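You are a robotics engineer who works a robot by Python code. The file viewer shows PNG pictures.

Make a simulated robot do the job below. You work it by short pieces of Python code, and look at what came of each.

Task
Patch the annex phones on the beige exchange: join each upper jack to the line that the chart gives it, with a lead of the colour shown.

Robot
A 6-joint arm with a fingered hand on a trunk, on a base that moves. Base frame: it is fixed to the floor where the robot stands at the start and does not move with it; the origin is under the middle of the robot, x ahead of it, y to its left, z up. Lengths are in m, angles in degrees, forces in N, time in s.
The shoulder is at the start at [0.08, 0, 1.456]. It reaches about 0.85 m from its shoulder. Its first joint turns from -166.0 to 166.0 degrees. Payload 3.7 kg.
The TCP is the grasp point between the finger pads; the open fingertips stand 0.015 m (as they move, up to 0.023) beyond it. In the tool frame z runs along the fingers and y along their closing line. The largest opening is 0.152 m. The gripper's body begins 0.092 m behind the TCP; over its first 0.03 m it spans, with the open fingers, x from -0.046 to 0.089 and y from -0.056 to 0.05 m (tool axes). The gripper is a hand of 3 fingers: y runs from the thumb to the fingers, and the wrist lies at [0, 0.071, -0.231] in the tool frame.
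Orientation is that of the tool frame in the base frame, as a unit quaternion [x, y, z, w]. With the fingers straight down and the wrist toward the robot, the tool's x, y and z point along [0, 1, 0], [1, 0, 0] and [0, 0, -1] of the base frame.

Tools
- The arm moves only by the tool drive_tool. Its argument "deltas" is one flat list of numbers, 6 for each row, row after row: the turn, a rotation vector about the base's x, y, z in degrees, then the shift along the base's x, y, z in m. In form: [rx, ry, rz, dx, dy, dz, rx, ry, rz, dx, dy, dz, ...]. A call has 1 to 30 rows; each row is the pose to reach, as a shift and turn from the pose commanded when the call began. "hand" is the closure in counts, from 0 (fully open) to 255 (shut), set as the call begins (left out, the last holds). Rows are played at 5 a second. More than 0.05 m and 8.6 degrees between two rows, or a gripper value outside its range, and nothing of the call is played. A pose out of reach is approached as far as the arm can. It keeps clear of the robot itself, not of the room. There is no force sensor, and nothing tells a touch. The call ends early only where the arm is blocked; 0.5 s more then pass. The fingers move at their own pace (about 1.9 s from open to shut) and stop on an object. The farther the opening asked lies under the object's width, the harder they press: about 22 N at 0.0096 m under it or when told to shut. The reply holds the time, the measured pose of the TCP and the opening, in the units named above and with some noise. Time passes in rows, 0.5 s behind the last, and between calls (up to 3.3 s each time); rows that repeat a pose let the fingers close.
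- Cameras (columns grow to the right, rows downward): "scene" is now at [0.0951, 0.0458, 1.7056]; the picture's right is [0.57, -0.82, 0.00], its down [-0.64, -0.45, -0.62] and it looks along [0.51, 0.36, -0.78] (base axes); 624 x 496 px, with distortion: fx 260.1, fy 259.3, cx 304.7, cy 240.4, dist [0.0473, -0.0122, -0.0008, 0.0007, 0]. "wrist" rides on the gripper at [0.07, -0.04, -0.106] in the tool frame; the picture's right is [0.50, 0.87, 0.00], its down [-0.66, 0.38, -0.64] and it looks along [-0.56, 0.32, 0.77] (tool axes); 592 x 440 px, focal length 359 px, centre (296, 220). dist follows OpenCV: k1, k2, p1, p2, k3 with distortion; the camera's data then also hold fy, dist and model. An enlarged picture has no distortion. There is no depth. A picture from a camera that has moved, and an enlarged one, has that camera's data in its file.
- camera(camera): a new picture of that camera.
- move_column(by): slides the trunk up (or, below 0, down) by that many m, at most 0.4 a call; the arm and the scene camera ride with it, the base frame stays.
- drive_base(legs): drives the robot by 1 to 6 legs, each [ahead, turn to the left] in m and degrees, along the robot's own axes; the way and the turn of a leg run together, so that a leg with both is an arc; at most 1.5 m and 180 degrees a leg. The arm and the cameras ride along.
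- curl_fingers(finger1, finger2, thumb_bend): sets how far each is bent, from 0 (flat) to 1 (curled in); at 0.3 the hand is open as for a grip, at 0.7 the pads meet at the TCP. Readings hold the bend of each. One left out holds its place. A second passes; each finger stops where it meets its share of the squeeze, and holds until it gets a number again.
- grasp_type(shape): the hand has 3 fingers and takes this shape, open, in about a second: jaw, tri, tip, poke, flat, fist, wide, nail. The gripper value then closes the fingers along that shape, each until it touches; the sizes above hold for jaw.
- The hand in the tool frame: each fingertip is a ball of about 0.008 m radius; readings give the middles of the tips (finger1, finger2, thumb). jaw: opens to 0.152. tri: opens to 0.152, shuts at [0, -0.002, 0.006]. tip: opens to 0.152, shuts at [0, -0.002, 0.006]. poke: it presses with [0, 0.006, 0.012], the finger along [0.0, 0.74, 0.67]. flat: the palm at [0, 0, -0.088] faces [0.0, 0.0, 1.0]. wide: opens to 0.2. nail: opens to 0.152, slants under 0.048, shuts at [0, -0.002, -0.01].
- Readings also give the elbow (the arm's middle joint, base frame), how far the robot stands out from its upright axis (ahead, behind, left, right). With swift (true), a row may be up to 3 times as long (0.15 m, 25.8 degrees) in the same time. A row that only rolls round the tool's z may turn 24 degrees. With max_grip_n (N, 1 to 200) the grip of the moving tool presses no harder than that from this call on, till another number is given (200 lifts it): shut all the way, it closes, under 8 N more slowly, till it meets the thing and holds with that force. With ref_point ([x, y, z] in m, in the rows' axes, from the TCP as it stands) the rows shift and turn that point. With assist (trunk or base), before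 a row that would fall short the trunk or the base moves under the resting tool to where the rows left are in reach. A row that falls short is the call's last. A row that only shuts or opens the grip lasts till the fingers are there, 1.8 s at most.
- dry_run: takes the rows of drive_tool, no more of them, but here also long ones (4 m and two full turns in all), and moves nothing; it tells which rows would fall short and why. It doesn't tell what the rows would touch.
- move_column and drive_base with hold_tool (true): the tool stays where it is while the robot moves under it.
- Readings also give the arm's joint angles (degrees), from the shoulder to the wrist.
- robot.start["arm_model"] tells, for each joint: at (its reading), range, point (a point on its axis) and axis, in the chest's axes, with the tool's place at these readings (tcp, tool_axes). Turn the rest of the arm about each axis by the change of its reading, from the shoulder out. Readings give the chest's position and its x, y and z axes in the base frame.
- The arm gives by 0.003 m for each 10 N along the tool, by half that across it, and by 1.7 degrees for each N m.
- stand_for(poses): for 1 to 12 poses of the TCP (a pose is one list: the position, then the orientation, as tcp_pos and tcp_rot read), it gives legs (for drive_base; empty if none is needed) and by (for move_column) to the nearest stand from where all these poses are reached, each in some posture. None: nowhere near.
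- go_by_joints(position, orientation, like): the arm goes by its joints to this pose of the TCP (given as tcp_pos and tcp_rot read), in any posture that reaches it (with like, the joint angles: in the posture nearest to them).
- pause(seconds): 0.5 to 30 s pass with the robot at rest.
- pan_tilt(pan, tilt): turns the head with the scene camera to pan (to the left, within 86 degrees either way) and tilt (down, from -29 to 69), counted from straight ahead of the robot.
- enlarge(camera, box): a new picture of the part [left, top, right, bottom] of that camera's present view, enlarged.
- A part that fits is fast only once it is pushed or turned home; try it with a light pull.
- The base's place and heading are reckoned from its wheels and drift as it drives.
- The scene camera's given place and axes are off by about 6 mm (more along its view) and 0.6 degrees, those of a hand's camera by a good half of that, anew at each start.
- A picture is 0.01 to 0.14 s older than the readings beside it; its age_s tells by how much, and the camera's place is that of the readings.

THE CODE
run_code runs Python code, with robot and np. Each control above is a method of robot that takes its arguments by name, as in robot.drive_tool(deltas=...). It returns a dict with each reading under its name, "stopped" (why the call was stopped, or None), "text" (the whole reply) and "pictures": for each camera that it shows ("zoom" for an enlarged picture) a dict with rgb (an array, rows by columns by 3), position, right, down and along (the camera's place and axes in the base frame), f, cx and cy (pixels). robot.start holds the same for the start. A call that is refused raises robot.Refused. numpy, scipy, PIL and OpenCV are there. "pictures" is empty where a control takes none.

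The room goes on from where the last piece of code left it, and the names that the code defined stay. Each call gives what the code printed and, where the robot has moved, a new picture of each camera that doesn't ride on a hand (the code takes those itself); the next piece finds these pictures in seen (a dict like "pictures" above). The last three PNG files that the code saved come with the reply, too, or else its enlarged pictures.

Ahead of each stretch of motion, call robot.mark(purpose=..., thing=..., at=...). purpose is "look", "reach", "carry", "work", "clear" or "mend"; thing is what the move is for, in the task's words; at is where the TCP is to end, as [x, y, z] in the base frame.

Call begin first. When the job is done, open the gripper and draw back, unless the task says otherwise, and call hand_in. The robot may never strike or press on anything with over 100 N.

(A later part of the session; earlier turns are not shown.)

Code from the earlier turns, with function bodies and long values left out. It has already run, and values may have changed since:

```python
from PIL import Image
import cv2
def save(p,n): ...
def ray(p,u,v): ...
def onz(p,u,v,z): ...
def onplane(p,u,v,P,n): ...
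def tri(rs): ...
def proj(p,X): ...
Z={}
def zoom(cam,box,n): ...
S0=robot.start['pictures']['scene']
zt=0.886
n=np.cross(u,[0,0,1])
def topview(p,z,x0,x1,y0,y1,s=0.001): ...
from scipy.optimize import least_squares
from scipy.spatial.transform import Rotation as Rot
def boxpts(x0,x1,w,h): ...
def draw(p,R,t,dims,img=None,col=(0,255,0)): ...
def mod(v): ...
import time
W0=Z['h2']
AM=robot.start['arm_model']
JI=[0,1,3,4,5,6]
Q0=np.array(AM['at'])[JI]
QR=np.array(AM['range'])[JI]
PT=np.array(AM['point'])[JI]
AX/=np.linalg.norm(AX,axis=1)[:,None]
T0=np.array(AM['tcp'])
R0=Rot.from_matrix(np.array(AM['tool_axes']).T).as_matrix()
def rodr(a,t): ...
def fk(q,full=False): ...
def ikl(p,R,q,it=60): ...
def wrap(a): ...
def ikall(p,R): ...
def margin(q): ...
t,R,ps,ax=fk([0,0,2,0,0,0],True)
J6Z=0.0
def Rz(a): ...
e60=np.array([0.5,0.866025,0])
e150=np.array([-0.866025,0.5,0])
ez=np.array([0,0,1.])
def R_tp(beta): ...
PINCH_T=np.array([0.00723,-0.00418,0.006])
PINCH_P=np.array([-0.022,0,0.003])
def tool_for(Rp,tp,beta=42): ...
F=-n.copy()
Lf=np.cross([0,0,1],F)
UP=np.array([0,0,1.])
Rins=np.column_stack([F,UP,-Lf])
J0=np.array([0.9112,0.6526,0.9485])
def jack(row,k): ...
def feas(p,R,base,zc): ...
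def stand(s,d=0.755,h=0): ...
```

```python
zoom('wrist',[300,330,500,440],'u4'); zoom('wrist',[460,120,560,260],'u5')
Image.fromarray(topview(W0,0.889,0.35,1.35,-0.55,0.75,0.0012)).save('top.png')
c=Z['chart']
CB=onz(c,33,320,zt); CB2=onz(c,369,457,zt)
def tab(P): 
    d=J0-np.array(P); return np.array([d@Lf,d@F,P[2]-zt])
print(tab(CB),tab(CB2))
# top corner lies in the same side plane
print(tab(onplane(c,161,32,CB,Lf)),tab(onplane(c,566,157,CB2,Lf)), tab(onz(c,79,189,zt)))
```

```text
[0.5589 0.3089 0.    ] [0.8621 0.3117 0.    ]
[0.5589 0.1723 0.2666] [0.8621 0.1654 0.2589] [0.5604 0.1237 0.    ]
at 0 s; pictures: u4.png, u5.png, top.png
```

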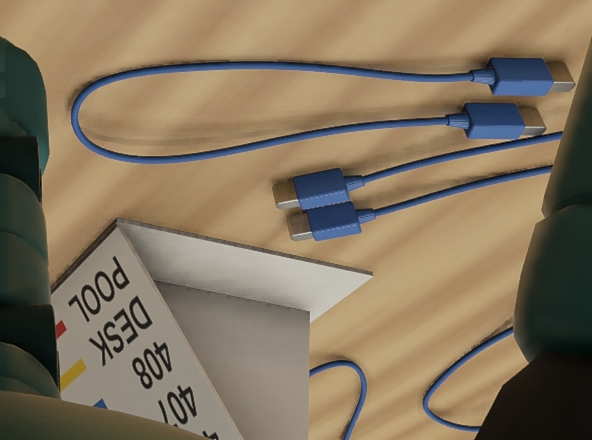

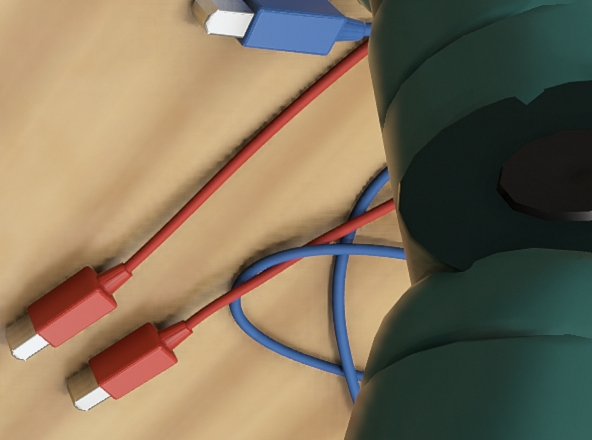

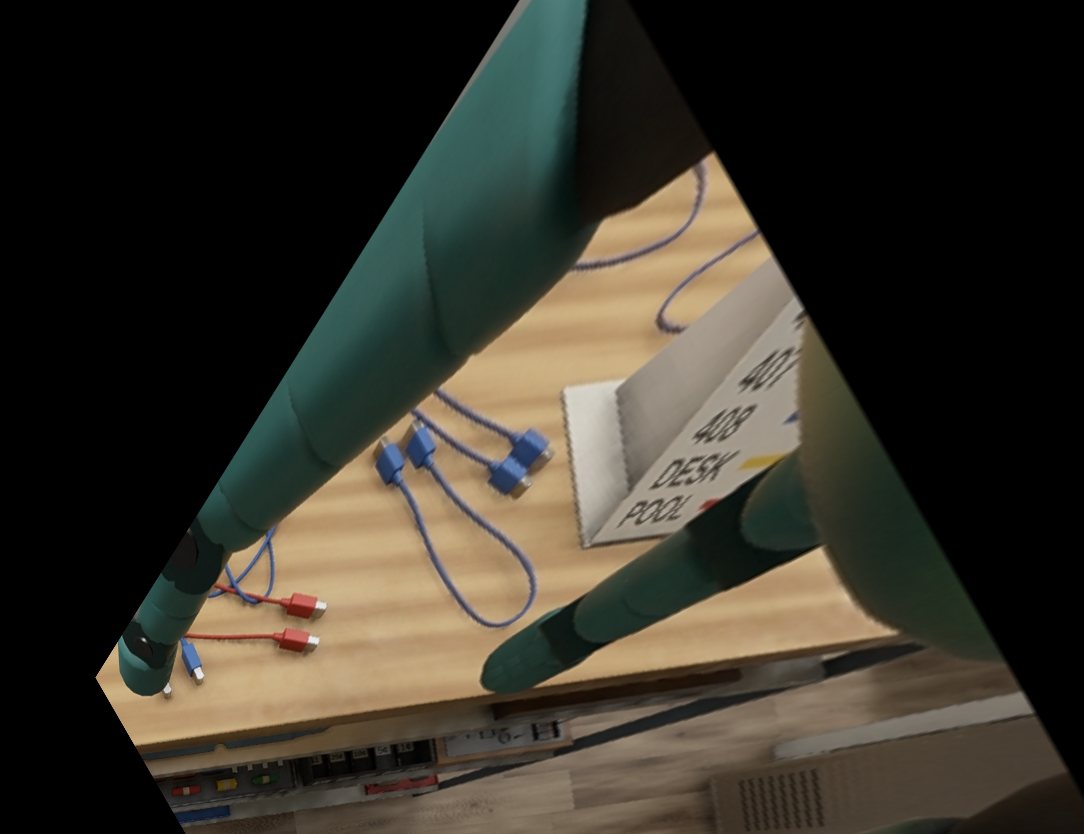

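```python
robot.mark(purpose='look',thing='the floor and table to the right of the chart')
r=robot.pan_tilt(pan=-35,tilt=42); print(r['text'])
```

```text
time_s: 1.8
tcp_pos: [0.3467, 0.4906, 1.1191]
tcp_rot: [0.707, 0.707, 0.0, 0.001]
gripper_width: 0.1517
shape: jaw
bend: [0.3, 0.3, 0.3]
fingertips: [[0.0727, 0.0418, 0.006], [-0.0732, 0.0419, 0.0062], [-0.0004, -0.0848, 0.0063]]
joint angles: [-55.5, 68.7, 0.0, 25.9, 35.8, -115.2, 65.1]
elbow: [0.2676, 0.2712, 1.3631]
trunk travel left (down, up): [-0.816, 0.024]
robot x, y, heading: [-0.0021, -0.0017, -0.2]
stands out: [0.477, 0.268, 0.586, 0.304]
chest position: [0.0002, 0.0001, 1.4565]
chest axes: [[1.0, 0.0, 0.0], [0.0, 1.0, -0.0002], [0.0, 0.0002, 1.0]]
head pan, tilt: [-34.9, 42.1]
at 2 s; pictures: scene
```

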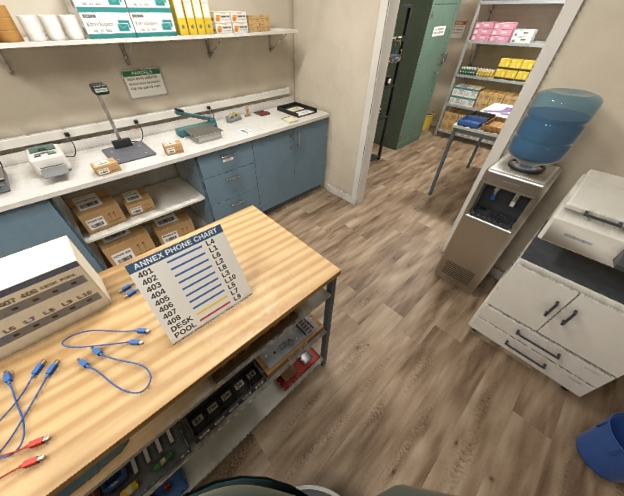

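```python
S1=seen['scene']; print({k:v for k,v in S1.items() if k!='rgb'})
for nm,q,z in [('tableFR',(341,270),zt),('tableBR',(253,205),zt),('leg',(324,366),0),('cooler',(436,272),0),('cooler2',(470,293),0),('copier',(470,328),0),('copier2',(580,400),0),('bin',(585,465),0),('cab',(322,190),0),('cab2',(265,215),0),('door',(357,205),0)]:
    P=onz(S1,*q,z); print(nm,P,tab(P))
zoom('scene',[100,195,280,350],'r1'); zoom('scene',[220,260,360,420],'r2')
Image.fromarray(topview(S1,0.0,-0.6,2.6,-2.6,0.6,0.004)).save('top.png')
```

```text
{'position': array([ 0.1021, -0.05  ,  1.7192]), 'right': array([-0.5721, -0.8202,  0.0002]), 'down': array([-0.5495,  0.3831, -0.7425]), 'along': array([ 0.6089, -0.4249, -0.6698]), 'f': 260.1, 'cx': 304.7, 'cy': 240.4, 'fy': 259.3, 'dist': array([ 0.0473, -0.0122, -0.0008,  0.0007,  0.    ]), 'model': 'radial', 'age_s': 0.049}
tableFR [ 0.6174 -0.5972  0.886 ] [1.1976 0.4627 0.    ]
tableBR [ 1.2698 -0.5106  0.886 ] [ 1.2014 -0.1954  0.    ]
leg [ 0.6102 -0.5547  0.    ] [ 1.1545  0.464  -0.886 ]
cooler [ 0.6849 -1.8334  0.    ] [ 2.4314  0.5657 -0.886 ]
cooler2 [ 0.4017 -1.8579  0.    ] [ 2.4167  0.8496 -0.886 ]
copier [ 0.2352 -1.5676  0.    ] [ 2.1063  0.9746 -0.886 ]
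copier2 [-0.3575 -1.6475 -0.    ] [ 2.104   1.5727 -0.886 ]
bin [-0.481  -1.3222 -0.    ] [ 1.7649  1.6503 -0.886 ]
cab [ 2.3171 -1.8599  0.    ] [ 2.6818 -1.0475 -0.886 ]
cab2 [ 2.2606 -1.0211 -0.    ] [ 1.8432 -1.1067 -0.886 ]
door [ 1.8221 -1.9887  0.    ] [ 2.7414 -0.5394 -0.886 ]
at 2 s; pictures: r1.png, r2.png, top.png
```

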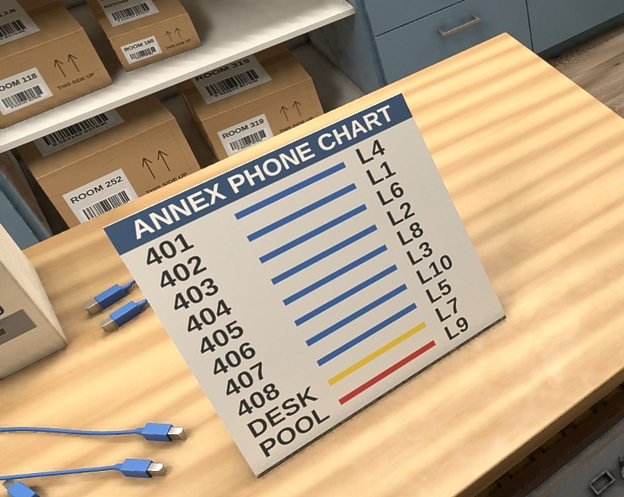

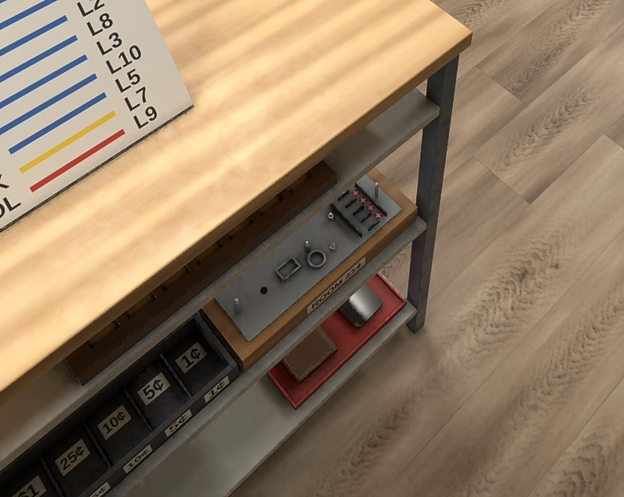

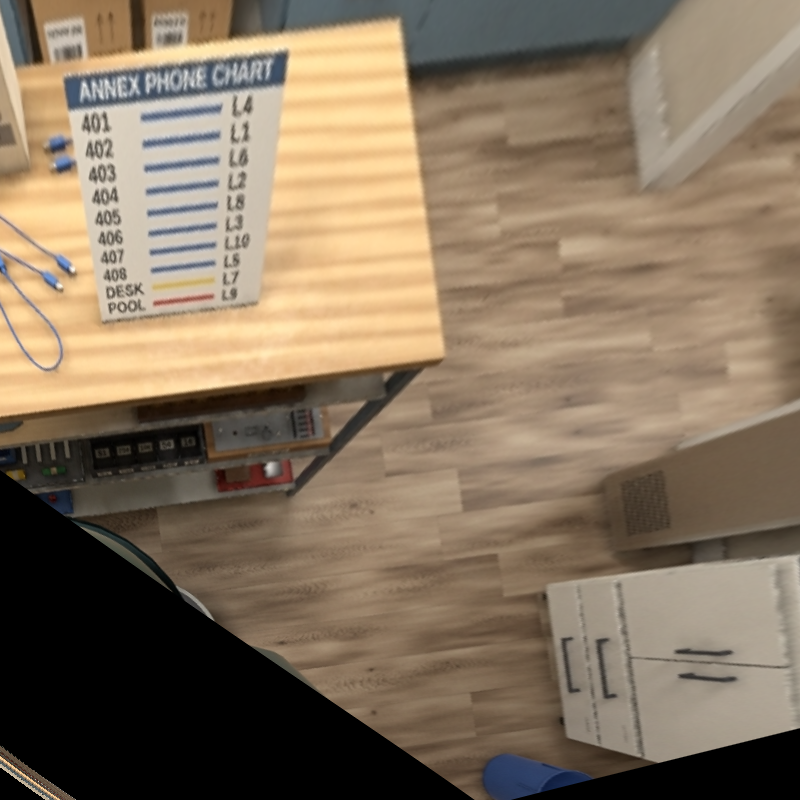

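```python
FANG={'f1':30,'f2':150,'th':270}
def edir(a): a=np.radians(a); return np.array([np.cos(a),np.sin(a),0])
def R_tp(beta,third='th'):
    b=np.radians(beta);t=edir(FANG[third])
    f=ez*np.cos(b)+t*np.sin(b);u_=-ez*np.sin(b)+t*np.cos(b)
    return np.column_stack([f,np.cross(u_,f),u_])
def pinch_t(third='th',r=0.0167): return -0.5*r*edir(FANG[third])+np.array([0,0,0.006])
def tool_for(Rp,tp,beta=40,third='th'):
    R=Rp@R_tp(beta,third).T
    return tp+Rp@PINCH_P-R@pinch_t(third),R
def W(s,d,h): 
    P=J0-Lf*s-F*d; P=P.copy(); P[2]=zt+h; return P
Rins=np.column_stack([F,-UP,Lf])
def plugpose(s,d,yaw):  # s,d of body centre
    R=Rz(yaw+7.9); return R,W(s,d,0.00725)+R[:,0]*0.014
picks={'E':(0.338,0.184,17,40),'F85':(0.471,0.221,-138,85),'Fset':(0.42,0.11,0,40),'D':(0.27,0.143,-38,40),'C':(0.176,0.086,4,40),'red':(0.199,0.369,-110,40),'yel':(-0.118,-0.045,-8,40),'A':(-0.05,0.138,-26,40),'park':(0.58,0.38,-80,40)}
def show(s,d,zc,h=0):
    print('stand',s,d,zc)
    L=[(k,tool_for(*plugpose(*v[:3]),v[3])) for k,v in picks.items()]+[('%s%d'%('LU'[r],k),tool_for(Rins,jack(r,k))) for r in (0,1) for k in (10,7,4,1)]
    for k,(p,R) in L:
        so=feas(p,R,stand(s,d,h),zc)
        print('  ',k,[q.round(0).astype(int).tolist() for q in so],'elb h %.3f'%(fk(so[0],True)[2][2][2]+zc-zt) if so else '')
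show(0.1,0.76,1.30);show(0.25,0.76,1.33)
```

```text
stand 0.1 0.76 1.3
   E [[48, 20, 80, 85, -65, 101]] elb h 0.104
   F85 [] 
   Fset [[43, 31, 62, 87, -43, 94], [43, 31, 62, -93, 43, -86]] elb h 0.138
   D [[5, 10, 94, -70, -36, -115], [5, 10, 94, 110, 36, 65]] elb h 0.084
   C [[14, 14, 89, 56, -22, 126], [14, 14, 89, -124, 22, -54]] elb h 0.090
   red [] 
   yel [] 
   A [[-37, 21, 78, -85, -63, -100]] elb h 0.108
   park [[44, 11, 92, -72, -38, -113], [44, 11, 93, 108, 38, 67]] elb h 0.086
   L10 [[25, 39, 34, 121, -30, -35], [25, 39, 34, -59, 30, 145]] elb h 0.171
   L7 [[9, 27, 57, 125, -11, -35], [9, 27, 57, -55, 11, 145]] elb h 0.126
   L4 [[-9, 27, 57, -124, -11, -145], [-9, 27, 57, 56, 11, 35]] elb h 0.126
   L1 [[-25, 39, 34, -122, -30, -145], [-25, 39, 34, 58, 30, 35]] elb h 0.172
   U10 [[25, 34, 65, 72, -27, 19], [25, 34, 65, -107, 27, -161]] elb h 0.150
   U7 [[9, 26, 79, 32, -17, 59], [9, 26, 79, -148, 17, -121]] elb h 0.122
   U4 [[-9, 26, 79, -32, -17, 121], [-9, 26, 79, 148, 17, -59]] elb h 0.122
   U1 [[-25, 34, 65, -73, -27, 161], [-25, 34, 65, 107, 27, -19]] elb h 0.150
stand 0.25 0.76 1.33
   E [[29, 3, 97, 81, -47, 103], [29, 3, 97, -99, 47, -77]] elb h 0.105
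   F85 [[17, 51, 44, -42, -115, -70]] elb h 0.256
   Fset [[26, 14, 82, 78, -27, 104], [26, 14, 82, -102, 27, -76]] elb h 0.121
   D [[-19, 13, 83, -86, -57, -98]] elb h 0.120
   C [[-9, 12, 85, -36, -9, -144], [-9, 12, 85, 144, 9, 36]] elb h 0.118
   red [] 
   yel [] 
   A [] 
   park [[22, -3, 104, -84, -59, -102]] elb h 0.101
   L10 [[7, 29, 46, 153, -16, -64], [7, 29, 46, -27, 16, 116]] elb h 0.162
   L7 [[-11, 30, 44, -145, -19, -123], [-11, 30, 44, 35, 19, 57]] elb h 0.166
   L4 [] 
   L1 [] 
   U10 [[7, 25, 74, 41, -11, 50], [7, 25, 74, -139, 11, -130]] elb h 0.150
   U7 [[-11, 26, 72, -53, -13, 142], [-11, 26, 72, 127, 13, -38]] elb h 0.152
   U4 [[-27, 36, 55, 91, 27, -1]] elb h 0.187
   U1 []
at 2 s; pictures: none, as the robot has not moved
```

```python
for q in [(100,310),(40,375),(190,225)]: print(onz(S0,*q,0.0))
for q in [(100,160),(10,205),(240,75)]: print(onz(S0,*q,0.9))
def simlegs(x,y,h,legs,N=20):
    out=[(x,y,h)]
    for a,t in legs:
        for i in range(N):
            hm=np.radians(h+t/N/2); x+=a/N*np.cos(hm); y+=a/N*np.sin(hm); h+=t/N; out.append((x,y,h))
    return np.array(out)
tg=stand(0.15,0.77); print(tg)
def mk(v): return [[0.05,v[0]],[v[1],0],[0.10,tg[2]-v[0]]]
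s=least_squares(lambda v:simlegs(0,0,0,mk(v))[-1,:2]-np.array(tg[:2]),[70,0.3]); legs=mk(s.x); print(legs)
pa=simlegs(0,0,0,legs,4)
for x,y,h in pa: print(np.round([x,y,h],2),tab([x,y,0])[:2],(np.array([x,y,0])+Rz(h)@np.array([0.35,0.5,0]))[:2])
```

```text
[-0.079   1.6175  0.    ]
[-0.4839  1.5087  0.    ]
[0.7805 1.7493 0.    ]
[0.4558 1.5726 0.9   ]
[0.06   1.5573 0.9   ]
[1.6908 1.7783 0.9   ]
(np.float64(0.1691053278089153), np.float64(0.39824690388043965), 7.9)
[[0.05, np.float64(78.06222402010398)], [np.float64(0.3118733999054965), 0], [0.1, np.float64(-70.16222402010398)]]
[0. 0. 0.] [0.5212 0.9922] [0.35 0.5 ]
[ 0.01  0.   19.52] [0.5208 0.9797] [0.1752 0.5903]
[ 0.02  0.01 39.03] [0.5163 0.9681] [-0.0198  0.617 ]
[ 0.03  0.02 58.55] [0.5081 0.9586] [-0.2124  0.5771]
[ 0.04  0.03 78.06] [0.4972 0.9525] [-0.3807  0.4751]
[ 0.05  0.11 78.06] [0.4239 0.926 ] [-0.3646  0.5514]
[ 0.07  0.18 78.06] [0.3505 0.8995] [-0.3485  0.6277]
[ 0.08  0.26 78.06] [0.2772 0.8731] [-0.3323  0.704 ]
[ 0.1   0.33 78.06] [0.2039 0.8466] [-0.3162  0.7802]
[ 0.11  0.36 60.52] [0.1819 0.8347] [-0.1536  0.9085]
[ 0.12  0.38 42.98] [0.1646 0.8166] [0.0401 0.9818]
[ 0.15  0.39 25.44] [0.1535 0.7942] [0.2469 0.9933]
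[0.17 0.4  7.9 ] [0.1497 0.7695] [0.4475 0.942 ]
at 2 s; pictures: none, as the robot has not moved
```

```python
robot.mark(purpose='reach',thing='the leads in front of the exchange',at=[0.45,0.94,1.12])
r=robot.drive_base(legs=[[0.05,78.0],[0.312,0],[0.10,-70.1]]); print(r['text'])
r=robot.pan_tilt(pan=-8,tilt=50); print(r['text'])
```

```text
time_s: 10.6
tcp_pos: [0.4091, 0.9581, 1.119]
tcp_rot: [0.641, 0.767, 0.0, 0.0]
gripper_width: 0.1517
shape: jaw
bend: [0.3, 0.3, 0.3]
fingertips: [[0.0727, 0.0418, 0.006], [-0.0732, 0.0419, 0.0062], [-0.0004, -0.0848, 0.0063]]
joint angles: [-55.5, 68.8, 0.0, 25.6, 35.8, -115.0, 65.0]
elbow: [0.369, 0.7296, 1.3651]
trunk travel left (down, up): [-0.816, 0.024]
robot x, y, heading: [0.1567, 0.4151, 9.9]
stands out: [0.476, 0.268, 0.586, 0.304]
chest position: [0.1572, 0.4146, 1.4562]
chest axes: [[0.9842, 0.1773, 0.0003], [-0.1773, 0.9842, -0.0004], [-0.0003, 0.0003, 1.0]]
head pan, tilt: [-34.9, 42.1]
time_s: 11.9
tcp_pos: [0.4094, 0.958, 1.1191]
tcp_rot: [0.641, 0.767, 0.0, 0.0]
gripper_width: 0.1517
shape: jaw
bend: [0.3, 0.3, 0.3]
fingertips: [[0.0727, 0.0418, 0.006], [-0.0732, 0.0419, 0.0062], [-0.0004, -0.0848, 0.0063]]
joint angles: [-55.5, 68.8, 0.0, 25.6, 35.8, -115.0, 65.0]
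elbow: [0.369, 0.7296, 1.3651]
trunk travel left (down, up): [-0.816, 0.024]
robot x, y, heading: [0.1567, 0.4151, 9.9]
stands out: [0.477, 0.268, 0.586, 0.304]
chest position: [0.1577, 0.4143, 1.4562]
chest axes: [[0.9841, 0.1776, 0.0], [-0.1776, 0.9841, -0.0001], [0.0, 0.0001, 1.0]]
head pan, tilt: [-8.0, 50.1]
at 12 s; pictures: scene
```

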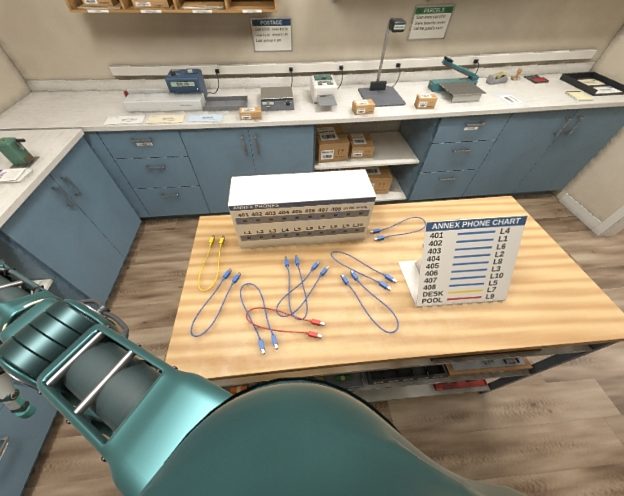

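```python
S2=seen['scene']; ST=r
zoom('scene',[180,160,440,366],'all'); zoom('scene',[226,185,306,255],'x1'); zoom('scene',[296,180,380,250],'x2')
print({k:v for k,v in S2.items() if k!='rgb'})
```

```text
{'position': array([0.2667, 0.4233, 1.7074]), 'right': array([ 0.0388, -0.9992,  0.0001]), 'down': array([-0.7661, -0.0298, -0.6421]), 'along': array([ 0.6416,  0.0248, -0.7666]), 'f': 260.1, 'cx': 304.7, 'cy': 240.4, 'fy': 259.3, 'dist': array([ 0.0473, -0.0122, -0.0008,  0.0007,  0.    ]), 'model': 'radial', 'age_s': 0.049}
at 12 s; pictures: all.png, x1.png, x2.png
```

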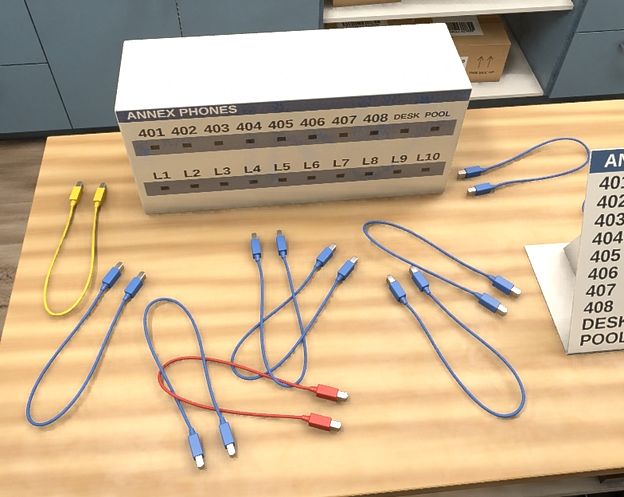

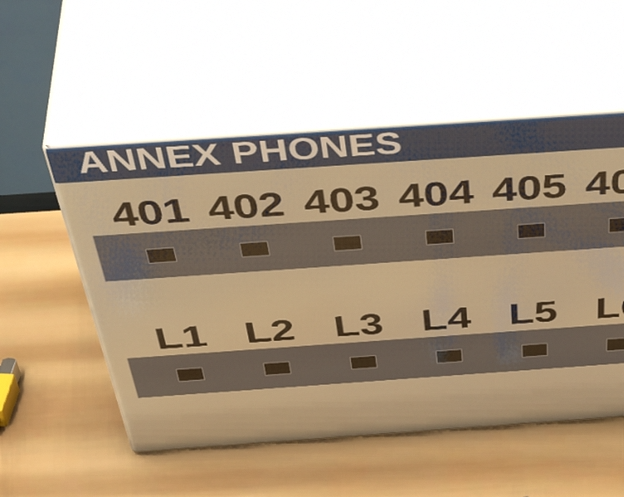

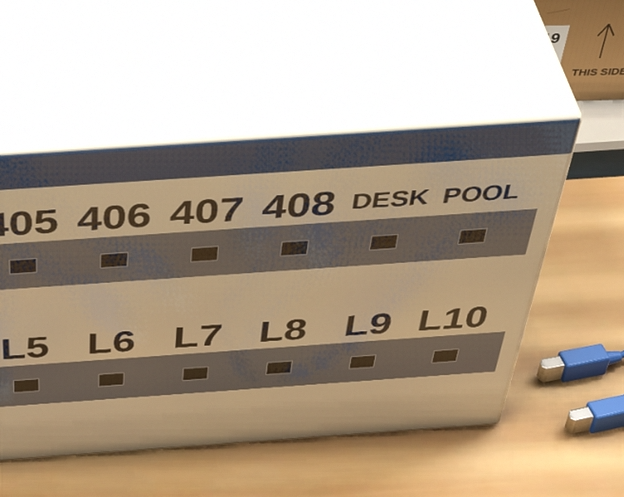

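```python
LIB=[]
def projN(p,X):
    P=np.asarray(X,float)-np.array(p['position'])
    c=np.stack([P@np.array(p['right']),P@np.array(p['down']),P@np.array(p['along'])],-1)
    x=c[...,0]/c[...,2];y=c[...,1]/c[...,2]
    if 'dist' in p:
        k1,k2,p1,p2,k3=p['dist'];r2=x*x+y*y;g=1+k1*r2+k2*r2*r2
        x,y=x*g+2*p1*x*y+p2*(r2+2*x*x),y*g+p1*(r2+2*y*y)+2*p2*x*y
    return np.stack([p['cx']+p['f']*x,p['cy']+p.get('fy',p['f'])*y],-1)
def rect(p,C,ex,ey,hw,hh,res):
    a=np.arange(-round(hw/res),round(hw/res)+1)*res;b=np.arange(-round(hh/res),round(hh/res)+1)*res
    X=C+a[None,:,None]*ex+b[:,None,None]*ey
    U=projN(p,X).astype('f4')
    H,Wd=p['rgb'].shape[:2]
    ok=(U[...,0]>0)&(U[...,0]<Wd-1)&(U[...,1]>0)&(U[...,1]<H-1)
    return cv2.remap(p['rgb'],U[...,0],U[...,1],cv2.INTER_LINEAR,borderMode=cv2.BORDER_REPLICATE),ok,a,b
def find_jack(p,C,sr=0.012):
    res=0.0002
    im,ok,a,b=rect(p,C,-Lf,-UP,sr+0.0085,sr+0.0066,res)
    g=im.astype('f4').mean(2)
    ta=np.arange(-42,43)*res;tb=np.arange(-33,34)*res
    T=1-(np.clip((0.0064-abs(ta))/0.0004+.5,0,1)[None]*np.clip((0.0046-abs(tb))/0.0004+.5,0,1)[:,None]).astype('f4')
    m=cv2.matchTemplate(g,T,cv2.TM_CCOEFF_NORMED); i,j=np.unravel_index(m.argmax(),m.shape)
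    if not(0<i<m.shape[0]-1 and 0<j<m.shape[1]-1) or not ok[i:i+67,j:j+85].all(): return None,0
    di=0.5*(m[i-1,j]-m[i+1,j])/(m[i-1,j]-2*m[i,j]+m[i+1,j]);dj=0.5*(m[i,j-1]-m[i,j+1])/(m[i,j-1]-2*m[i,j]+m[i,j+1])
    X=C-Lf*(a[j+42]+dj*res)-UP*(b[i+33]+di*res)
    return X,float(m[i,j])
def setframe(J,yaw):
    global J0,F,Lf,Rins,YAW
    J0=np.array(J,float);YAW=yaw;F=Rz(yaw)[:,0];Lf=Rz(yaw)[:,1];Rins=np.column_stack([F,-UP,Lf])
A2=onz(Z['x1'],135,453,zt);B2=onz(Z['x2'],497,425,zt);print(A2,B2,np.linalg.norm(A2-B2))
yw=np.degrees(np.arctan2(*(A2-B2)[[0,1]]*[-1,1]));print(yw)
setframe(onplane(Z['x1'],190,374,A2,Rz(yw)[:,0]),yw);print(J0)
OBS=[]
for nm in ('x1','x2'):
  for row in (0,1):
    for k in range(1,11):
        X,sc=find_jack(Z[nm],jack(row,k))
        if sc>0.7: OBS.append((nm,row,k,projN(Z[nm],X))); print(nm,row,k,(tab(X)*1000).round(1),round(sc,2))
```

```text
[0.8998 0.7026 0.886 ] [0.9659 0.2058 0.886 ] 0.5011753021230186
7.581379663270156
[0.9053 0.6617 0.9502]
x1 0 1 [-0.1  0.  64.1] 0.96
x1 0 2 [46.5 -0.  64.2] 0.96
x1 0 3 [93.2 -0.  64.1] 0.95
x1 0 4 [139.8  -0.   64.2] 0.95
x1 0 5 [186.4   0.   64.2] 0.96
x1 1 1 [  0.4  -0.  156. ] 0.95
x1 1 2 [ 47.   -0.  156.1] 0.96
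x1 1 3 [ 93.5   0.  156.1] 0.96
x1 1 4 [140.1   0.  156.1] 0.95
x1 1 5 [186.6   0.  156.1] 0.96
x2 0 5 [186.3   0.   64. ] 0.96
x2 0 6 [233.    0.   64.2] 0.96
x2 0 7 [279.5  -0.   64.1] 0.96
x2 0 8 [325.9   0.   64.2] 0.95
x2 0 9 [372.5  -0.   64.2] 0.95
x2 0 10 [418.9  -0.   64.3] 0.96
x2 1 5 [186.7   0.  156. ] 0.95
x2 1 6 [233.1   0.  156. ] 0.95
x2 1 7 [279.7  -0.  156. ] 0.96
x2 1 8 [326.1   0.  156. ] 0.96
x2 1 9 [372.6  -0.  156. ] 0.95
x2 1 10 [418.9  -0.  156. ] 0.95
at 12 s; pictures: none, as the robot has not moved
```

```python
src=r'''
from scipy.spatial.transform import Slerp
from scipy.interpolate import PchipInterpolator
from scipy import ndimage as ndi
def upd(r):
    global ST; ST=r; return r
def tcp(r=None):
    r=r or ST; return np.array(r['tcp_pos'],float),Rot.from_quat(r['tcp_rot']).as_matrix()
def chest(r=None):
    r=r or ST; return np.array(r['chest position'],float),Rot.from_matrix(np.array(r['chest axes']).T).as_matrix()
def qnow(): return np.array(ST['joint angles'])[JI]
def fkw(q,ch=None):
    c,Rc=ch or chest(); t,R,ps,ax=fk(q,True); return c+Rc@t,Rc@R,c+ps@Rc.T
def ikw(p,R,q,ch=None):
    c,Rc=ch or chest(); return ikl(Rc.T@(p-c),Rc.T@R,q)
def ikwall(p,R,ch=None):
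    c,Rc=ch or chest(); return [q for q in ikall(Rc.T@(p-c),Rc.T@R)]
def tabN(P):
    d=J0-np.asarray(P); return np.stack([d@Lf,d@F,np.asarray(P)[...,2]-zt],-1)
def handsph(rs=(0.022,0.022,0.022)):
    S=[]
    for a,r in zip((30,150,270),rs):
        e=edir(a); k=[(r,0.006),(0.022+0.56*r,-0.013),(0.035+0.36*r,-0.04),(0.036,-0.088)]
        S.append((e*k[0][0]+ez*k[0][1],0.008,'tip'))
        for (r0,z0),(r1,z1) in zip(k[:-1],k[1:]):
            for t in (0.5,1): S.append((e*(r0+(r1-r0)*t)+ez*(z0+(z1-z0)*t),0.0095,'fing'))
    for a in range(0,360,30):
        for z in (-0.10,-0.13): S.append((edir(a)*0.038+ez*z,0.012,'palm'))
    S.append((np.array([0.073,-0.042,-0.108]),0.016,'cam'))
    S.append((np.array([0,0.026,-0.177]),0.038,'flange'))
    return S
PLUGGED=[]
def sdbox(T,lo,hi):
    d=np.maximum(np.array(lo)-T,T-np.array(hi)); return np.linalg.norm(np.maximum(d,0),axis=-1)+np.minimum(d.max(-1),0)
def clear(q,ch=None,rs=(0.022,)*3):
    p,R,ps=fkw(q,ch); S=handsph(rs)
    P=[p+R@s[0] for s in S];rad=[s[1] for s in S];nm=[s[2] for s in S]
    for t in np.linspace(0,1,7): P.append(ps[2]+(ps[4]-ps[2])*t);rad.append(0.048 if t<0.2 else 0.042);nm.append('elbow' if t<0.2 else 'fore' if t<0.9 else 'wrist')
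    for t in (0.5,0.75): P.append(ps[1]+(ps[2]-ps[1])*t);rad.append(0.055);nm.append('upper')
    T=tabN(np.array(P));rad=np.array(rad)
    D={'table':sdbox(T,[-0.21,-0.2,-0.8],[1.21,0.465,0]),'exch':sdbox(T,[-0.043,-0.17,0],[0.46,0,0.23])}
    a=np.array([0.309,0]);b=np.array([0.17,0.268]);t=np.clip((T[:,1:]-a)@(b-a)/((b-a)@(b-a)),0,1)
    D['chart']=np.hypot(np.linalg.norm(T[:,1:]-(a+t[:,None]*(b-a)),axis=1),np.maximum(0,np.maximum(0.559-T[:,0],T[:,0]-0.865)))
    if PLUGGED: D['plugs']=np.min([sdbox(T,tabN(jack(*j))-[0.0075,0,0.0065],tabN(jack(*j))+[0.0075,0.04,0.0065]) for j in PLUGGED],0)
    return {k:(round(float((v-rad).min()),3),nm[int((v-rad).argmin())]) for k,v in D.items()}
def densify(way,N=200):
    # way: list of (p,R); smooth curve through them; returns dense poses and cost length
    P=np.array([w[0] for w in way]);Rs=Rot.from_matrix([w[1] for w in way])
    dl=np.maximum(np.maximum(np.linalg.norm(np.diff(P,axis=0),axis=1)/0.05,np.degrees((Rs[1:]*Rs[:-1].inv()).magnitude())/8.6),1e-3)
    s=np.r_[0,np.cumsum(dl)];ss=np.linspace(0,s[-1],N)
    return PchipInterpolator(s,P)(ss),Slerp(s,Rs)(ss)
def timeit(P,Rs,v=0.04,w=7.5,ramp=2.5,minrows=2):
    dl=np.maximum(np.maximum(np.linalg.norm(np.diff(P,axis=0),axis=1)/v,np.degrees((Rs[1:]*Rs[:-1].inv()).magnitude())/w),1e-9)
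    s=np.r_[0,np.cumsum(dl)];L=s[-1];ramp=min(ramp,max(L,1))
    nr=max(minrows,int(np.ceil(L+ramp)));tt=np.linspace(0,nr,nr*20+1)
    vel=np.minimum(1,np.minimum(tt,nr-tt)/min(ramp,nr/2));c=np.r_[0,np.cumsum((vel[1:]+vel[:-1])/2)];c=c/c[-1]*L
    sr=np.clip(c[20::20],0,L)
    Pp=np.stack([np.interp(sr,s,P[:,i]) for i in range(3)],1);Rr=Slerp(s,Rs)(sr)
    return [(Pp[i],Rr[i].as_matrix()) for i in range(nr)]
def plan(way,**k): return timeit(*densify([CMD]+list(way)),**k)
def planq(qs,**k):
    qs=np.array([ikw(*CMD,qnow())[0]]+list(qs));s=np.r_[0,np.cumsum(np.abs(np.diff(qs,axis=0)).max(1)+1e-3)]
    Q=PchipInterpolator(s,qs)(np.linspace(0,s[-1],150));f=[fkw(q) for q in Q]
    return timeit(np.array([x[0] for x in f]),Rot.from_matrix([x[1] for x in f]),**k)
def check(rows,q=None,rs=(0.022,)*3,verbose=False,ch=None):
    q=qnow() if q is None else q;best={};mm=1e9;mj=0;me=0;prev=None;Q=[]
    for i,(p,R) in enumerate(rows):
        q0=q.copy()
        if prev is not None:
            for t in (1/3,2/3): q,e=ikw(prev[0]+(p-prev[0])*t,Rot.from_rotvec(Rot.from_matrix(R@prev[1].T).as_rotvec()*t).as_matrix()@prev[1],q,ch)
        q,e=ikw(p,R,q,ch);prev=(p,R);me=max(me,e);mm=min(mm,margin(q));mj=max(mj,np.abs(q-q0).max());Q.append(q.copy())
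        c=clear(q,ch,rs)
        for k,v in c.items():
            if k not in best or v[0]<best[k][0]: best[k]=(v[0],v[1],i)
        if verbose: print(i,(tabN(p)*1000).round(0),q.round(0),round(e,4))
    print('rows',len(rows),'ikerr %.4f margin %.0f maxstep %.0f'%(me,mm,mj),'q_end',q.round(0),best)
    return q
def dl_(rows):
    return [float(x) for p,R in rows for x in np.r_[np.degrees(Rot.from_matrix(R@CMD[1].T).as_rotvec()),p-CMD[0]]]
def brief():
    p,R=tcp();print('t',ST['time_s'],'stop',ST['stopped'],'tcp(s,d,h)',(tabN(p)*1000).round(1),'err(s,d,h)',((tabN(p)-tabN(CMD[0]))*1000).round(1),'rot err',np.degrees(Rot.from_matrix(R@CMD[1].T).as_rotvec()).round(2),'q',qnow(),'chest z',ST['chest position'][2],'w',ST['gripper_width'],'r',(np.linalg.norm(np.array(ST['fingertips'])[:,:2],axis=1)*1000).round(1),'bend',ST['bend'])
def run(rows,quiet=False,**k):
    global CMD
    while rows:
        part,rows=rows[:30],rows[30:]
        r=upd(robot.drive_tool(deltas=dl_(part),**k));k.pop('hand',None)
        extra=[l for l in r['text'].split('\n') if l.split(':')[0] not in r]
        if extra: print('TEXT',extra)
        if r['stopped']:
            CMD=tcp();print('STOPPED',r['stopped']);break
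        CMD=part[-1]
    if not quiet: brief()
    return r
def goj(p,R,q):
    global CMD
    r=upd(robot.go_by_joints(position=[float(x) for x in p],orientation=[float(x) for x in Rot.from_matrix(R).as_quat()],like=[float(x) for x in np.insert(q,2,0)]))
    CMD=tcp() if r['stopped'] else (p,R);brief()
def column(by,**k):
    global CMD
    c0=chest()[0][2];r=upd(robot.move_column(by=float(by),**k))
    if not k.get('hold_tool'): CMD=(CMD[0]+UP*(chest()[0][2]-c0),CMD[1])
    brief()
def mark(purpose,thing,at): robot.mark(purpose=purpose,thing=thing,at=[round(float(x),3) for x in at])
def snap(cam,n=None):
    p=robot.camera(camera=cam)['pictures'][cam];p['tcp']=tcp();p['cam']=cam
    if n: Z[n]=p;save(p,n+'.png')
    return p
def zoomat(cam,X,half,n=None,base=None):
    base=base or snap(cam);u_=projN(base,X);H,Wd=base['rgb'].shape[:2]
    dist=(np.array(X)-base['position'])@base['along'];hh=max(half*base['f']/dist,H/12);hw=hh*Wd/H
    cx=np.clip(u_[0],hw,Wd-hw);cy=np.clip(u_[1],hh,H-hh)
    p=robot.enlarge(camera=cam,box=[int(round(b)) for b in (max(0,cx-hw),max(0,cy-hh),min(Wd,cx+hw),min(H,cy+hh))])['pictures']['zoom'];p['tcp']=tcp();p['cam']=cam
    if n: Z[n]=p;save(p,n+'.png')
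    return p
'''
exec(src);open('lib1.py','w').write(src)
CMD=tcp();print(tab(chest()[0]))
zoomat('scene',W(0.38,0.2,0),0.07,'E')
zoomat('scene',W(0.1,0.3,0),0.12,'R')
```

```text
[0.1466 0.7737 0.5702]
at 12 s; pictures: E.png, R.png
```

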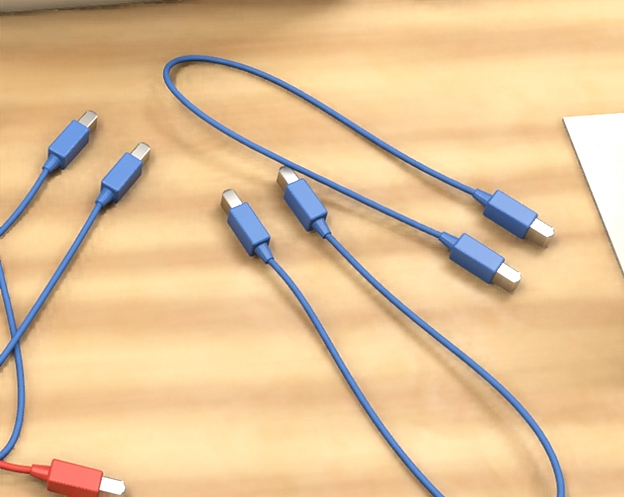

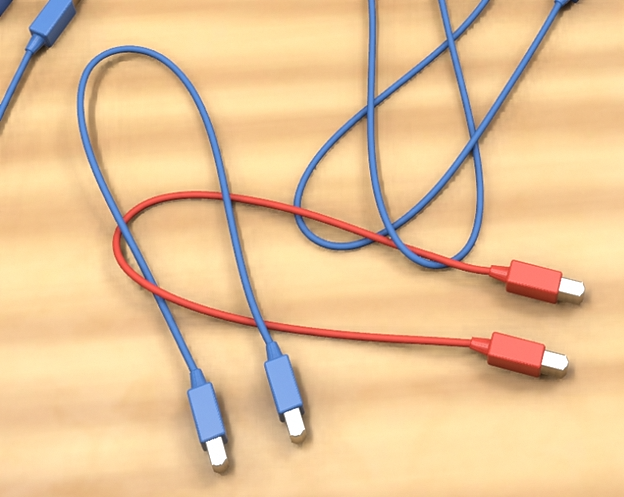

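```python
src=r'''
DIM=dict(L=0.0284,W=0.013,H=0.0145,rr=0.001,bl=0.010,b0=0.004,b1=0.0027,nl=0.014,nw=0.0082,nh=0.0122)
def plugparts(D=None):
    D=D or DIM;rr=D['rr']
    c=boxpts(-D['L']+rr,-rr,D['W']-2*rr,D['H']-2*rr)
    ctr=np.array([-D['L']/2,0,0]);body=[]
    for v in c:
        sg=np.sign(v-ctr)
        for o in ([1,0,0],[0,1,0],[0,0,1],[.707,.707,0],[.707,0,.707],[0,.707,.707],[.577,.577,.577]): body.append(v+rr*sg*np.array(o))
    a=np.linspace(0,2*np.pi,12,endpoint=False)
    boot=np.r_[np.c_[np.full(12,-D['L']),D['b0']*np.cos(a),D['b0']*np.sin(a)],np.c_[np.full(12,-D['L']-D['bl']),D['b1']*np.cos(a),D['b1']*np.sin(a)]]
    nose=np.r_[boxpts(0,D['nl']-0.0026,D['nw'],D['nh']),boxpts(D['nl']-0.0001,D['nl'],0.003,0.007)]
    cab=np.r_[np.c_[np.full(12,-D['L']-D['bl']),0.003*np.cos(a),0.003*np.sin(a)],np.c_[np.full(12,-D['L']-D['bl']-0.035),0.012*np.cos(a),0.012*np.sin(a)]]
    return np.array(body),boot,nose,cab
def hull(U):
    return U[cv2.convexHull(U.astype('f4'),returnPoints=False).ravel()]
def sdpoly(H,X):
    E=np.roll(H,-1,0)-H;ln=np.linalg.norm(E,axis=1);k=ln>1e-6;Nn=np.c_[E[k,1],-E[k,0]]/ln[k,None];Hk=H[k]
    if ((H.mean(0)-Hk)*Nn).sum(1).mean()>0: Nn=-Nn
    return (X@Nn.T-(Hk*Nn).sum(1)).max(1)
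def masks(p,col):
    im=cv2.GaussianBlur(p['rgb'].astype('f4'),(0,0),0.8)+1;R_,G_,B_=im[...,0],im[...,1],im[...,2]
    sg=lambda x:1/(1+np.exp(-np.clip(x,-30,30)))
    if col=='blue': m=sg(((B_-np.maximum(G_,R_))/B_-0.13)/0.04)
    elif col=='red': m=sg(((R_-G_)/R_-0.42)/0.04)
    else: m=sg(((np.minimum(G_,R_)-B_)/G_-0.62)/0.04)*sg((R_/G_-0.95)/0.03)
    fing=((G_-R_)/G_>0.08)&((B_-G_)/G_<0.14)|(im.max(2)<32)
    fing=cv2.dilate(cv2.morphologyEx(fing.astype('u1'),cv2.MORPH_OPEN,np.ones((5,5),'u1')),np.ones((5,5),'u1'))>0
    return m,fing
def fitplug(ps,posef,v0,col='blue',scale=None,prior=None,dimf=None,bands=(0.004,0.0015,0.0008)):
    v=np.array(v0,float);MS=[masks(p,col) for p in ps];scale=np.ones(len(v)) if scale is None else np.array(scale,float)
    for band in bands:
        R,t=posef(v);parts=plugparts(dimf(v) if dimf else None);data=[]
        for p,(m,fg) in zip(ps,MS):
            ppm=p['f']/((t-p['position'])@p['along']);st=max(1,int(band*ppm/7))
            Hs=[hull(projN(p,t+x@R.T)) for x in parts];lo=np.r_[Hs[0],Hs[1]].min(0)-band*ppm;hi=np.r_[Hs[0],Hs[1]].max(0)+band*ppm
            H,Wd=m.shape;yy,xx=np.mgrid[max(0,int(lo[1])):min(H,int(hi[1])+1):st,max(0,int(lo[0])):min(Wd,int(hi[0])+1):st];X=np.c_[xx.ravel(),yy.ravel()]
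            sd=[sdpoly(h,X) for h in Hs];sb=np.minimum(sd[0],sd[1])
            k=(np.abs(sb)<band*ppm)&~fg[X[:,1],X[:,0]]&~((sd[3]<0)&(sd[0]>0.0007*ppm)&(sd[1]>-0.0003*ppm))
            front=(np.array(p['position'])-t)@R[:,0]>0
            if front: k&=sd[2]>band*ppm*0.4
            X=X[k];data.append((p,X.astype(float),m[X[:,1],X[:,0]],max(band*ppm/5,0.8)))
        def res(x):
            v_=x*scale;R,t=posef(v_);pp=plugparts(dimf(v_)) if dimf else parts;out=[]
            for p,X,mv,sig in data:
                sb=np.minimum(sdpoly(hull(projN(p,t+pp[0]@R.T)),X),sdpoly(hull(projN(p,t+pp[1]@R.T)),X))
                out.append(1/(1+np.exp(np.clip(sb/sig,-30,30)))-mv)
            if prior: out.append(prior(v_))
            return np.concatenate(out)
        x0=v/scale;s=least_squares(lambda d:res(x0+d),np.zeros(len(v)),jac=lambda d:np.stack([(res(x0+d+0.02*e)-res(x0+d-0.02*e))/0.04 for e in np.eye(len(v))],1),loss='soft_l1',f_scale=0.4,max_nfev=25)
        v=(x0+s.x)*scale
    return v,float(np.sqrt(np.mean(s.fun**2)))
def overlay(p,R,t,img=None,D=None):
    img=p['rgb'].copy() if img is None else img
    for x,c in zip(plugparts(D)[:3],((0,255,0),(0,255,0),(255,0,255))):
        cv2.polylines(img,[(hull(projN(p,t+x@R.T))*16).astype(np.int32)],True,c,1,cv2.LINE_AA,4)
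    return img
def Rx(a): return Rot.from_euler('x',a,degrees=True).as_matrix()
def Ry(a): return Rot.from_euler('y',a,degrees=True).as_matrix()
def ontable(flat=False,dz=0):
    def f(v):
        R=Rz(v[2])@(Rx(90) if flat else np.eye(3));return R,np.array([v[0],v[1],zt+dz+(DIM['W'] if flat else DIM['H'])/2])+R[:,0]*DIM['L']/2
    return f
def guess(p,a,b): # pixel of the boot end and of the nose tip
    A_=onz(p,*a,zt+0.007);B_=onz(p,*b,zt+0.007);d=(B_-A_)/np.linalg.norm(B_-A_);c=(A_+B_)/2-0.002*d
    return np.array([c[0],c[1],np.degrees(np.arctan2(d[1],d[0]))])
def fittab(p,v0,col='blue',flat=False,out=None):
    v,e=fitplug([p],ontable(flat),v0,col,[1e-3,1e-3,2])
    R,t=ontable(flat)(v);print('plug centre s,d',(tabN([v[0],v[1],0])[:2]*1000).round(1),'yaw rel %.1f'%wrap(v[2]-YAW),'flat' if flat else 'edge','rms %.3f'%e)
    if out: Image.fromarray(overlay(p,R,t)).save(out+'.png')
    return v
'''
exec(src);open('lib2.py','w').write(src)
t0=time.time()
def dimf(v): return dict(DIM,L=v[3],W=v[4],H=v[5],bl=v[6],b0=v[7],b1=v[8])
def pf(v): R=Rz(v[2]);return R,np.array([v[0],v[1],0.895])+R[:,0]*v[3]/2
for nm,a,b,col in [('w4',(555,235),(100,200),'blue'),('w3',(375,45),(80,245),'red'),('w3',(528,190),(238,372),'red')]:
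    g=guess(Z[nm],a,b)
    v,e=fitplug([Z[nm]],pf,np.r_[g,0.0284,0.013,0.0145,0.01,0.004,0.0027],col,[1e-3,1e-3,2]+[1e-3]*6,dimf=dimf,prior=lambda v:(v[3:]-np.array([0.0284,0.013,0.0145,0.01,0.004,0.0027]))*1000*0.7);print(v,e)
    Image.fromarray(overlay(Z[nm],*pf(v),D=dimf(v))).save('o_'+nm+'.png')
vE1=fittab(Z['E'],guess(Z['E'],(270,260),(226,193)),out='o2');vE2=fittab(Z['E'],guess(Z['E'],(327,234),(283,170)))
print(time.time()-t0)
```

```text
[   0.5545    0.5215 -156.6933    0.0278    0.013     0.0155    0.0129
    0.0046    0.0025] 0.17943911639071097
[   0.5778    0.4007 -102.1209    0.0287    0.0132    0.015     0.0136
    0.005     0.0021] 0.22144687661776985
[   0.6183    0.3919 -102.3972    0.0287    0.0131    0.0151    0.0136
    0.005     0.002 ] 0.19333213254801154
plug centre s,d [343.4 186.2] yaw rel 19.8 edge rms 0.300
plug centre s,d [381.2 172.5] yaw rel 20.2 edge rms 0.289
6.59129524230957
at 12 s; pictures: o_w4.png, o_w3.png, o2.png
```

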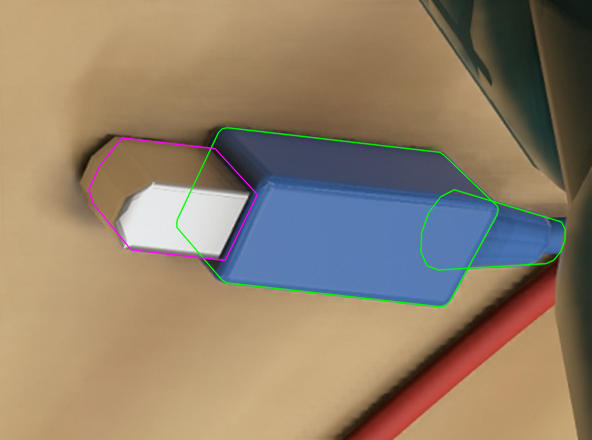

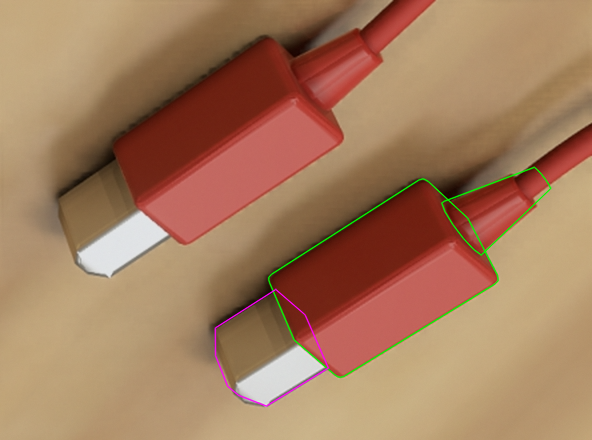

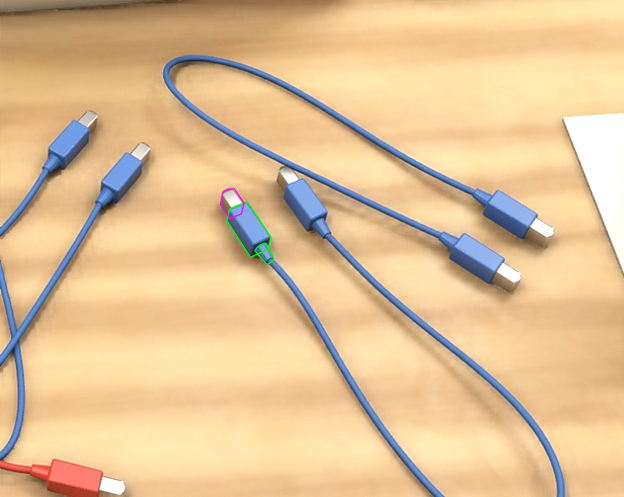

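```python
DIM.update(L=0.028,W=0.013,H=0.015,bl=0.010,b0=0.0045,b1=0.0027,nl=0.0145)
PINCH_P=np.array([-0.0215,0,0.003])
Rp,tp=ontable()(vE1); gp,gR=tool_for(Rp,tp,40)
pre=gp+UP*0.05-Rp[:,0]*0.02
c,Rc=chest()
for zc in (1.28,1.31):
  print(zc,[q.round(0) for q in ikwall(pre,gR,(np.r_[c[:2],zc],Rc))],[q.round(0) for q in ikwall(*tool_for(Rins,jack(0,10)),(np.r_[c[:2],zc],Rc))])
hi=pre+UP*(c[2]-1.28)
qh=[q for q in ikwall(hi,gR) if q[4]<0][0]
rows=planq([qh]); check(rows,verbose=True,rs=(0.05,)*3)
print(robot.dry_run(deltas=dl_(rows))['text'])
```

```text
1.28 [array([ 49.,  19.,  97.,  79., -68., 118.]), array([  49.,   19.,   97., -101.,   68.,  -62.])] [array([ 23.,  35.,  47., 111., -21., -22.]), array([ 23.,  35.,  47., -69.,  21., 157.])]
1.31 [array([ 49.,  18.,  92.,  81., -67., 112.]), array([ 49.,  18.,  92., -99.,  67., -69.])] [array([ 23.,  39.,  32., 132., -27., -45.]), array([ 23.,  39.,  32., -48.,  27., 135.])]
0 [-357.  445.  232.] [ -55.   68.   27.   36. -115.   66.] 0.0
1 [-349.  424.  227.] [ -52.   67.   29.   37. -113.   67.] 0.0
2 [-335.  390.  220.] [ -48.   65.   31.   39. -112.   69.] 0.0
3 [-317.  356.  214.] [ -43.   63.   34.   41. -110.   71.] 0.0
4 [-296.  324.  208.] [ -39.   61.   37.   43. -108.   74.] 0.0
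5 [-272.  293.  203.] [ -34.   58.   41.   45. -106.   76.] 0.0
6 [-246.  264.  199.] [ -30.   56.   44.   46. -104.   78.] 0.0
7 [-218.  238.  195.] [ -25.   54.   47.   48. -102.   81.] 0.0
8 [-187.  213.  192.] [ -21.   52.   50.   50. -100.   83.] 0.0
9 [-154.  192.  190.] [-16.  50.  53.  52. -98.  85.] 0.0
10 [-120.  173.  189.] [-12.  48.  56.  54. -95.  87.] 0.0
11 [-84. 157. 188.] [ -7.  46.  59.  56. -93.  90.] 0.0
12 [-47. 144. 188.] [ -3.  43.  62.  58. -91.  92.] 0.0
13 [ -9. 134. 189.] [  2.  41.  65.  60. -89.  94.] 0.0
14 [ 30. 127. 191.] [  7.  39.  68.  62. -87.  97.] 0.0
15 [ 69. 124. 194.] [ 11.  37.  71.  63. -85.  99.] 0.0
16 [109. 124. 197.] [ 16.  34.  75.  65. -83. 101.] 0.0
17 [148. 128. 202.] [ 21.  32.  78.  67. -81. 104.] 0.0
18 [187. 134. 207.] [ 25.  30.  81.  69. -79. 106.] 0.0
19 [225. 145. 214.] [ 30.  28.  84.  71. -77. 109.] 0.0
20 [261. 158. 221.] [ 35.  25.  88.  73. -74. 111.] 0.0
21 [296. 175. 230.] [ 40.  23.  91.  75. -72. 114.] 0.0
22 [327. 194. 239.] [ 45.  21.  94.  77. -70. 116.] 0.0
23 [346. 207. 245.] [ 48.  19.  96.  79. -69. 117.] 0.0
24 [352. 211. 247.] [ 49.  19.  97.  79. -68. 118.] 0.0
rows 25 ikerr 0.0000 margin 0 maxstep 5 q_end [ 49.  19.  97.  79. -68. 118.] {'table': (0.158, 'tip', 12), 'exch': (0.078, 'tip', 14), 'chart': (0.143, 'cam', 24)}
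every row is in reach
fingertips at the last pose, as now bent (base frame): [[0.757, 0.209, 1.098], [0.69, 0.339, 1.098], [0.795, 0.311, 1.194]]
at 12 s; pictures: scene
```

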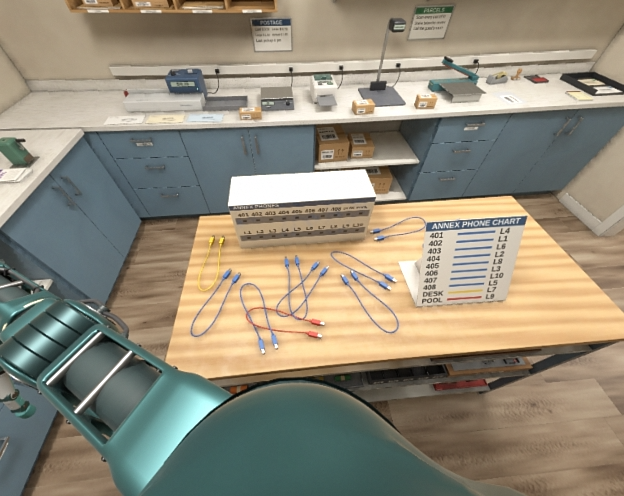

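```python
mark('reach','blue lead for 407-L10, first plug',gp)
r=run(rows,hand=208)
print(ST['fingertips'])
wA=snap('wrist','wA'); sA=snap('scene'); 
```

```text
t 17.3 stop None tcp(s,d,h) [350.9 207.2 249.2] err(s,d,h) [-1.5 -4.2  2.2] rot err [0.04 0.05 0.04] q [ 48.4  19.7  96.3  78.7 -68.2 118.2] chest z 1.4562 w 0.028 r [21.4 21.8 22.4] bend [0.63, 0.63, 0.63]
[[0.0186, 0.0106, 0.0061], [-0.0188, 0.0111, 0.0061], [0.0002, -0.0224, 0.006]]
at 17 s; pictures: scene, wA.png
```

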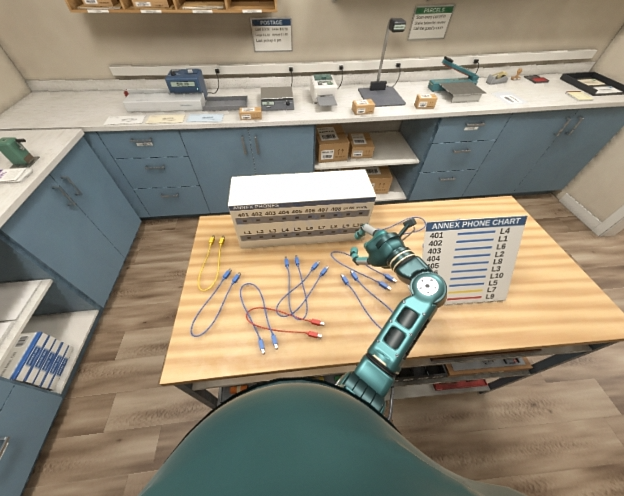

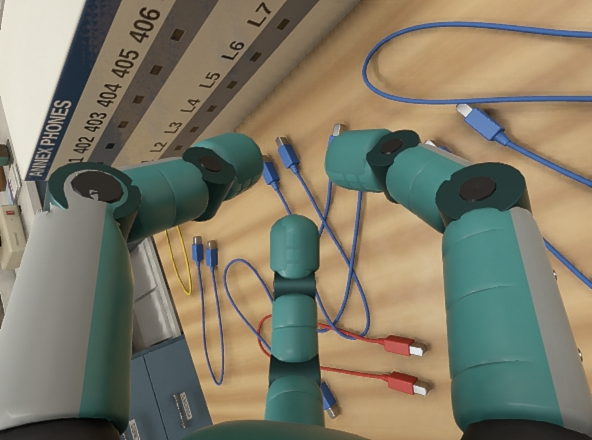

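```python
r=robot.camera(camera='wrist');print(r['text'][:300]); 
p0,R0_=tcp()
def intool(p,pose=None):
    t,R=pose or p['tcp'];q=dict(p)
    q['position']=R.T@(np.array(p['position'])-t)
    for k in('right','down','along'): q[k]=R.T@np.array(p[k])
    return q
wt=intool(wA);print(wt['position'],wt['right'],wt['down'],wt['along'])
for nm,a,sg,pts in [('th',270,1,[(207,161),(93,186)]),('f1',30,-1,[(390,146),(477,188)])]:
    nn=edir(a+90)*sg
    for q in pts:
        X=onplane(wt,*q,nn*0.009,nn);print(nm,'r',X@edir(a),'z',X[2])
zoomat('wrist',p0,0.022,'f1');zoomat('scene',p0-R0_[:,2]*0.06,0.09,'f2');zoomat('wrist',jack(0,6),0.09,'f3')
```

```text
taken
[ 0.0706 -0.0387 -0.1073] [ 0.5008  0.8655 -0.0001] [-0.6629  0.3835 -0.6431] [-0.5567  0.3221  0.7658]
th r 0.03391739786007108 z -0.013433588944024938
th r 0.054844715793831225 z -0.04174027950167375
f1 r 0.040057232391619825 z -0.00976232876705771
f1 r 0.053687707825682454 z -0.04157257858583646
at 17 s; pictures: f1.png, f2.png, f3.png
```

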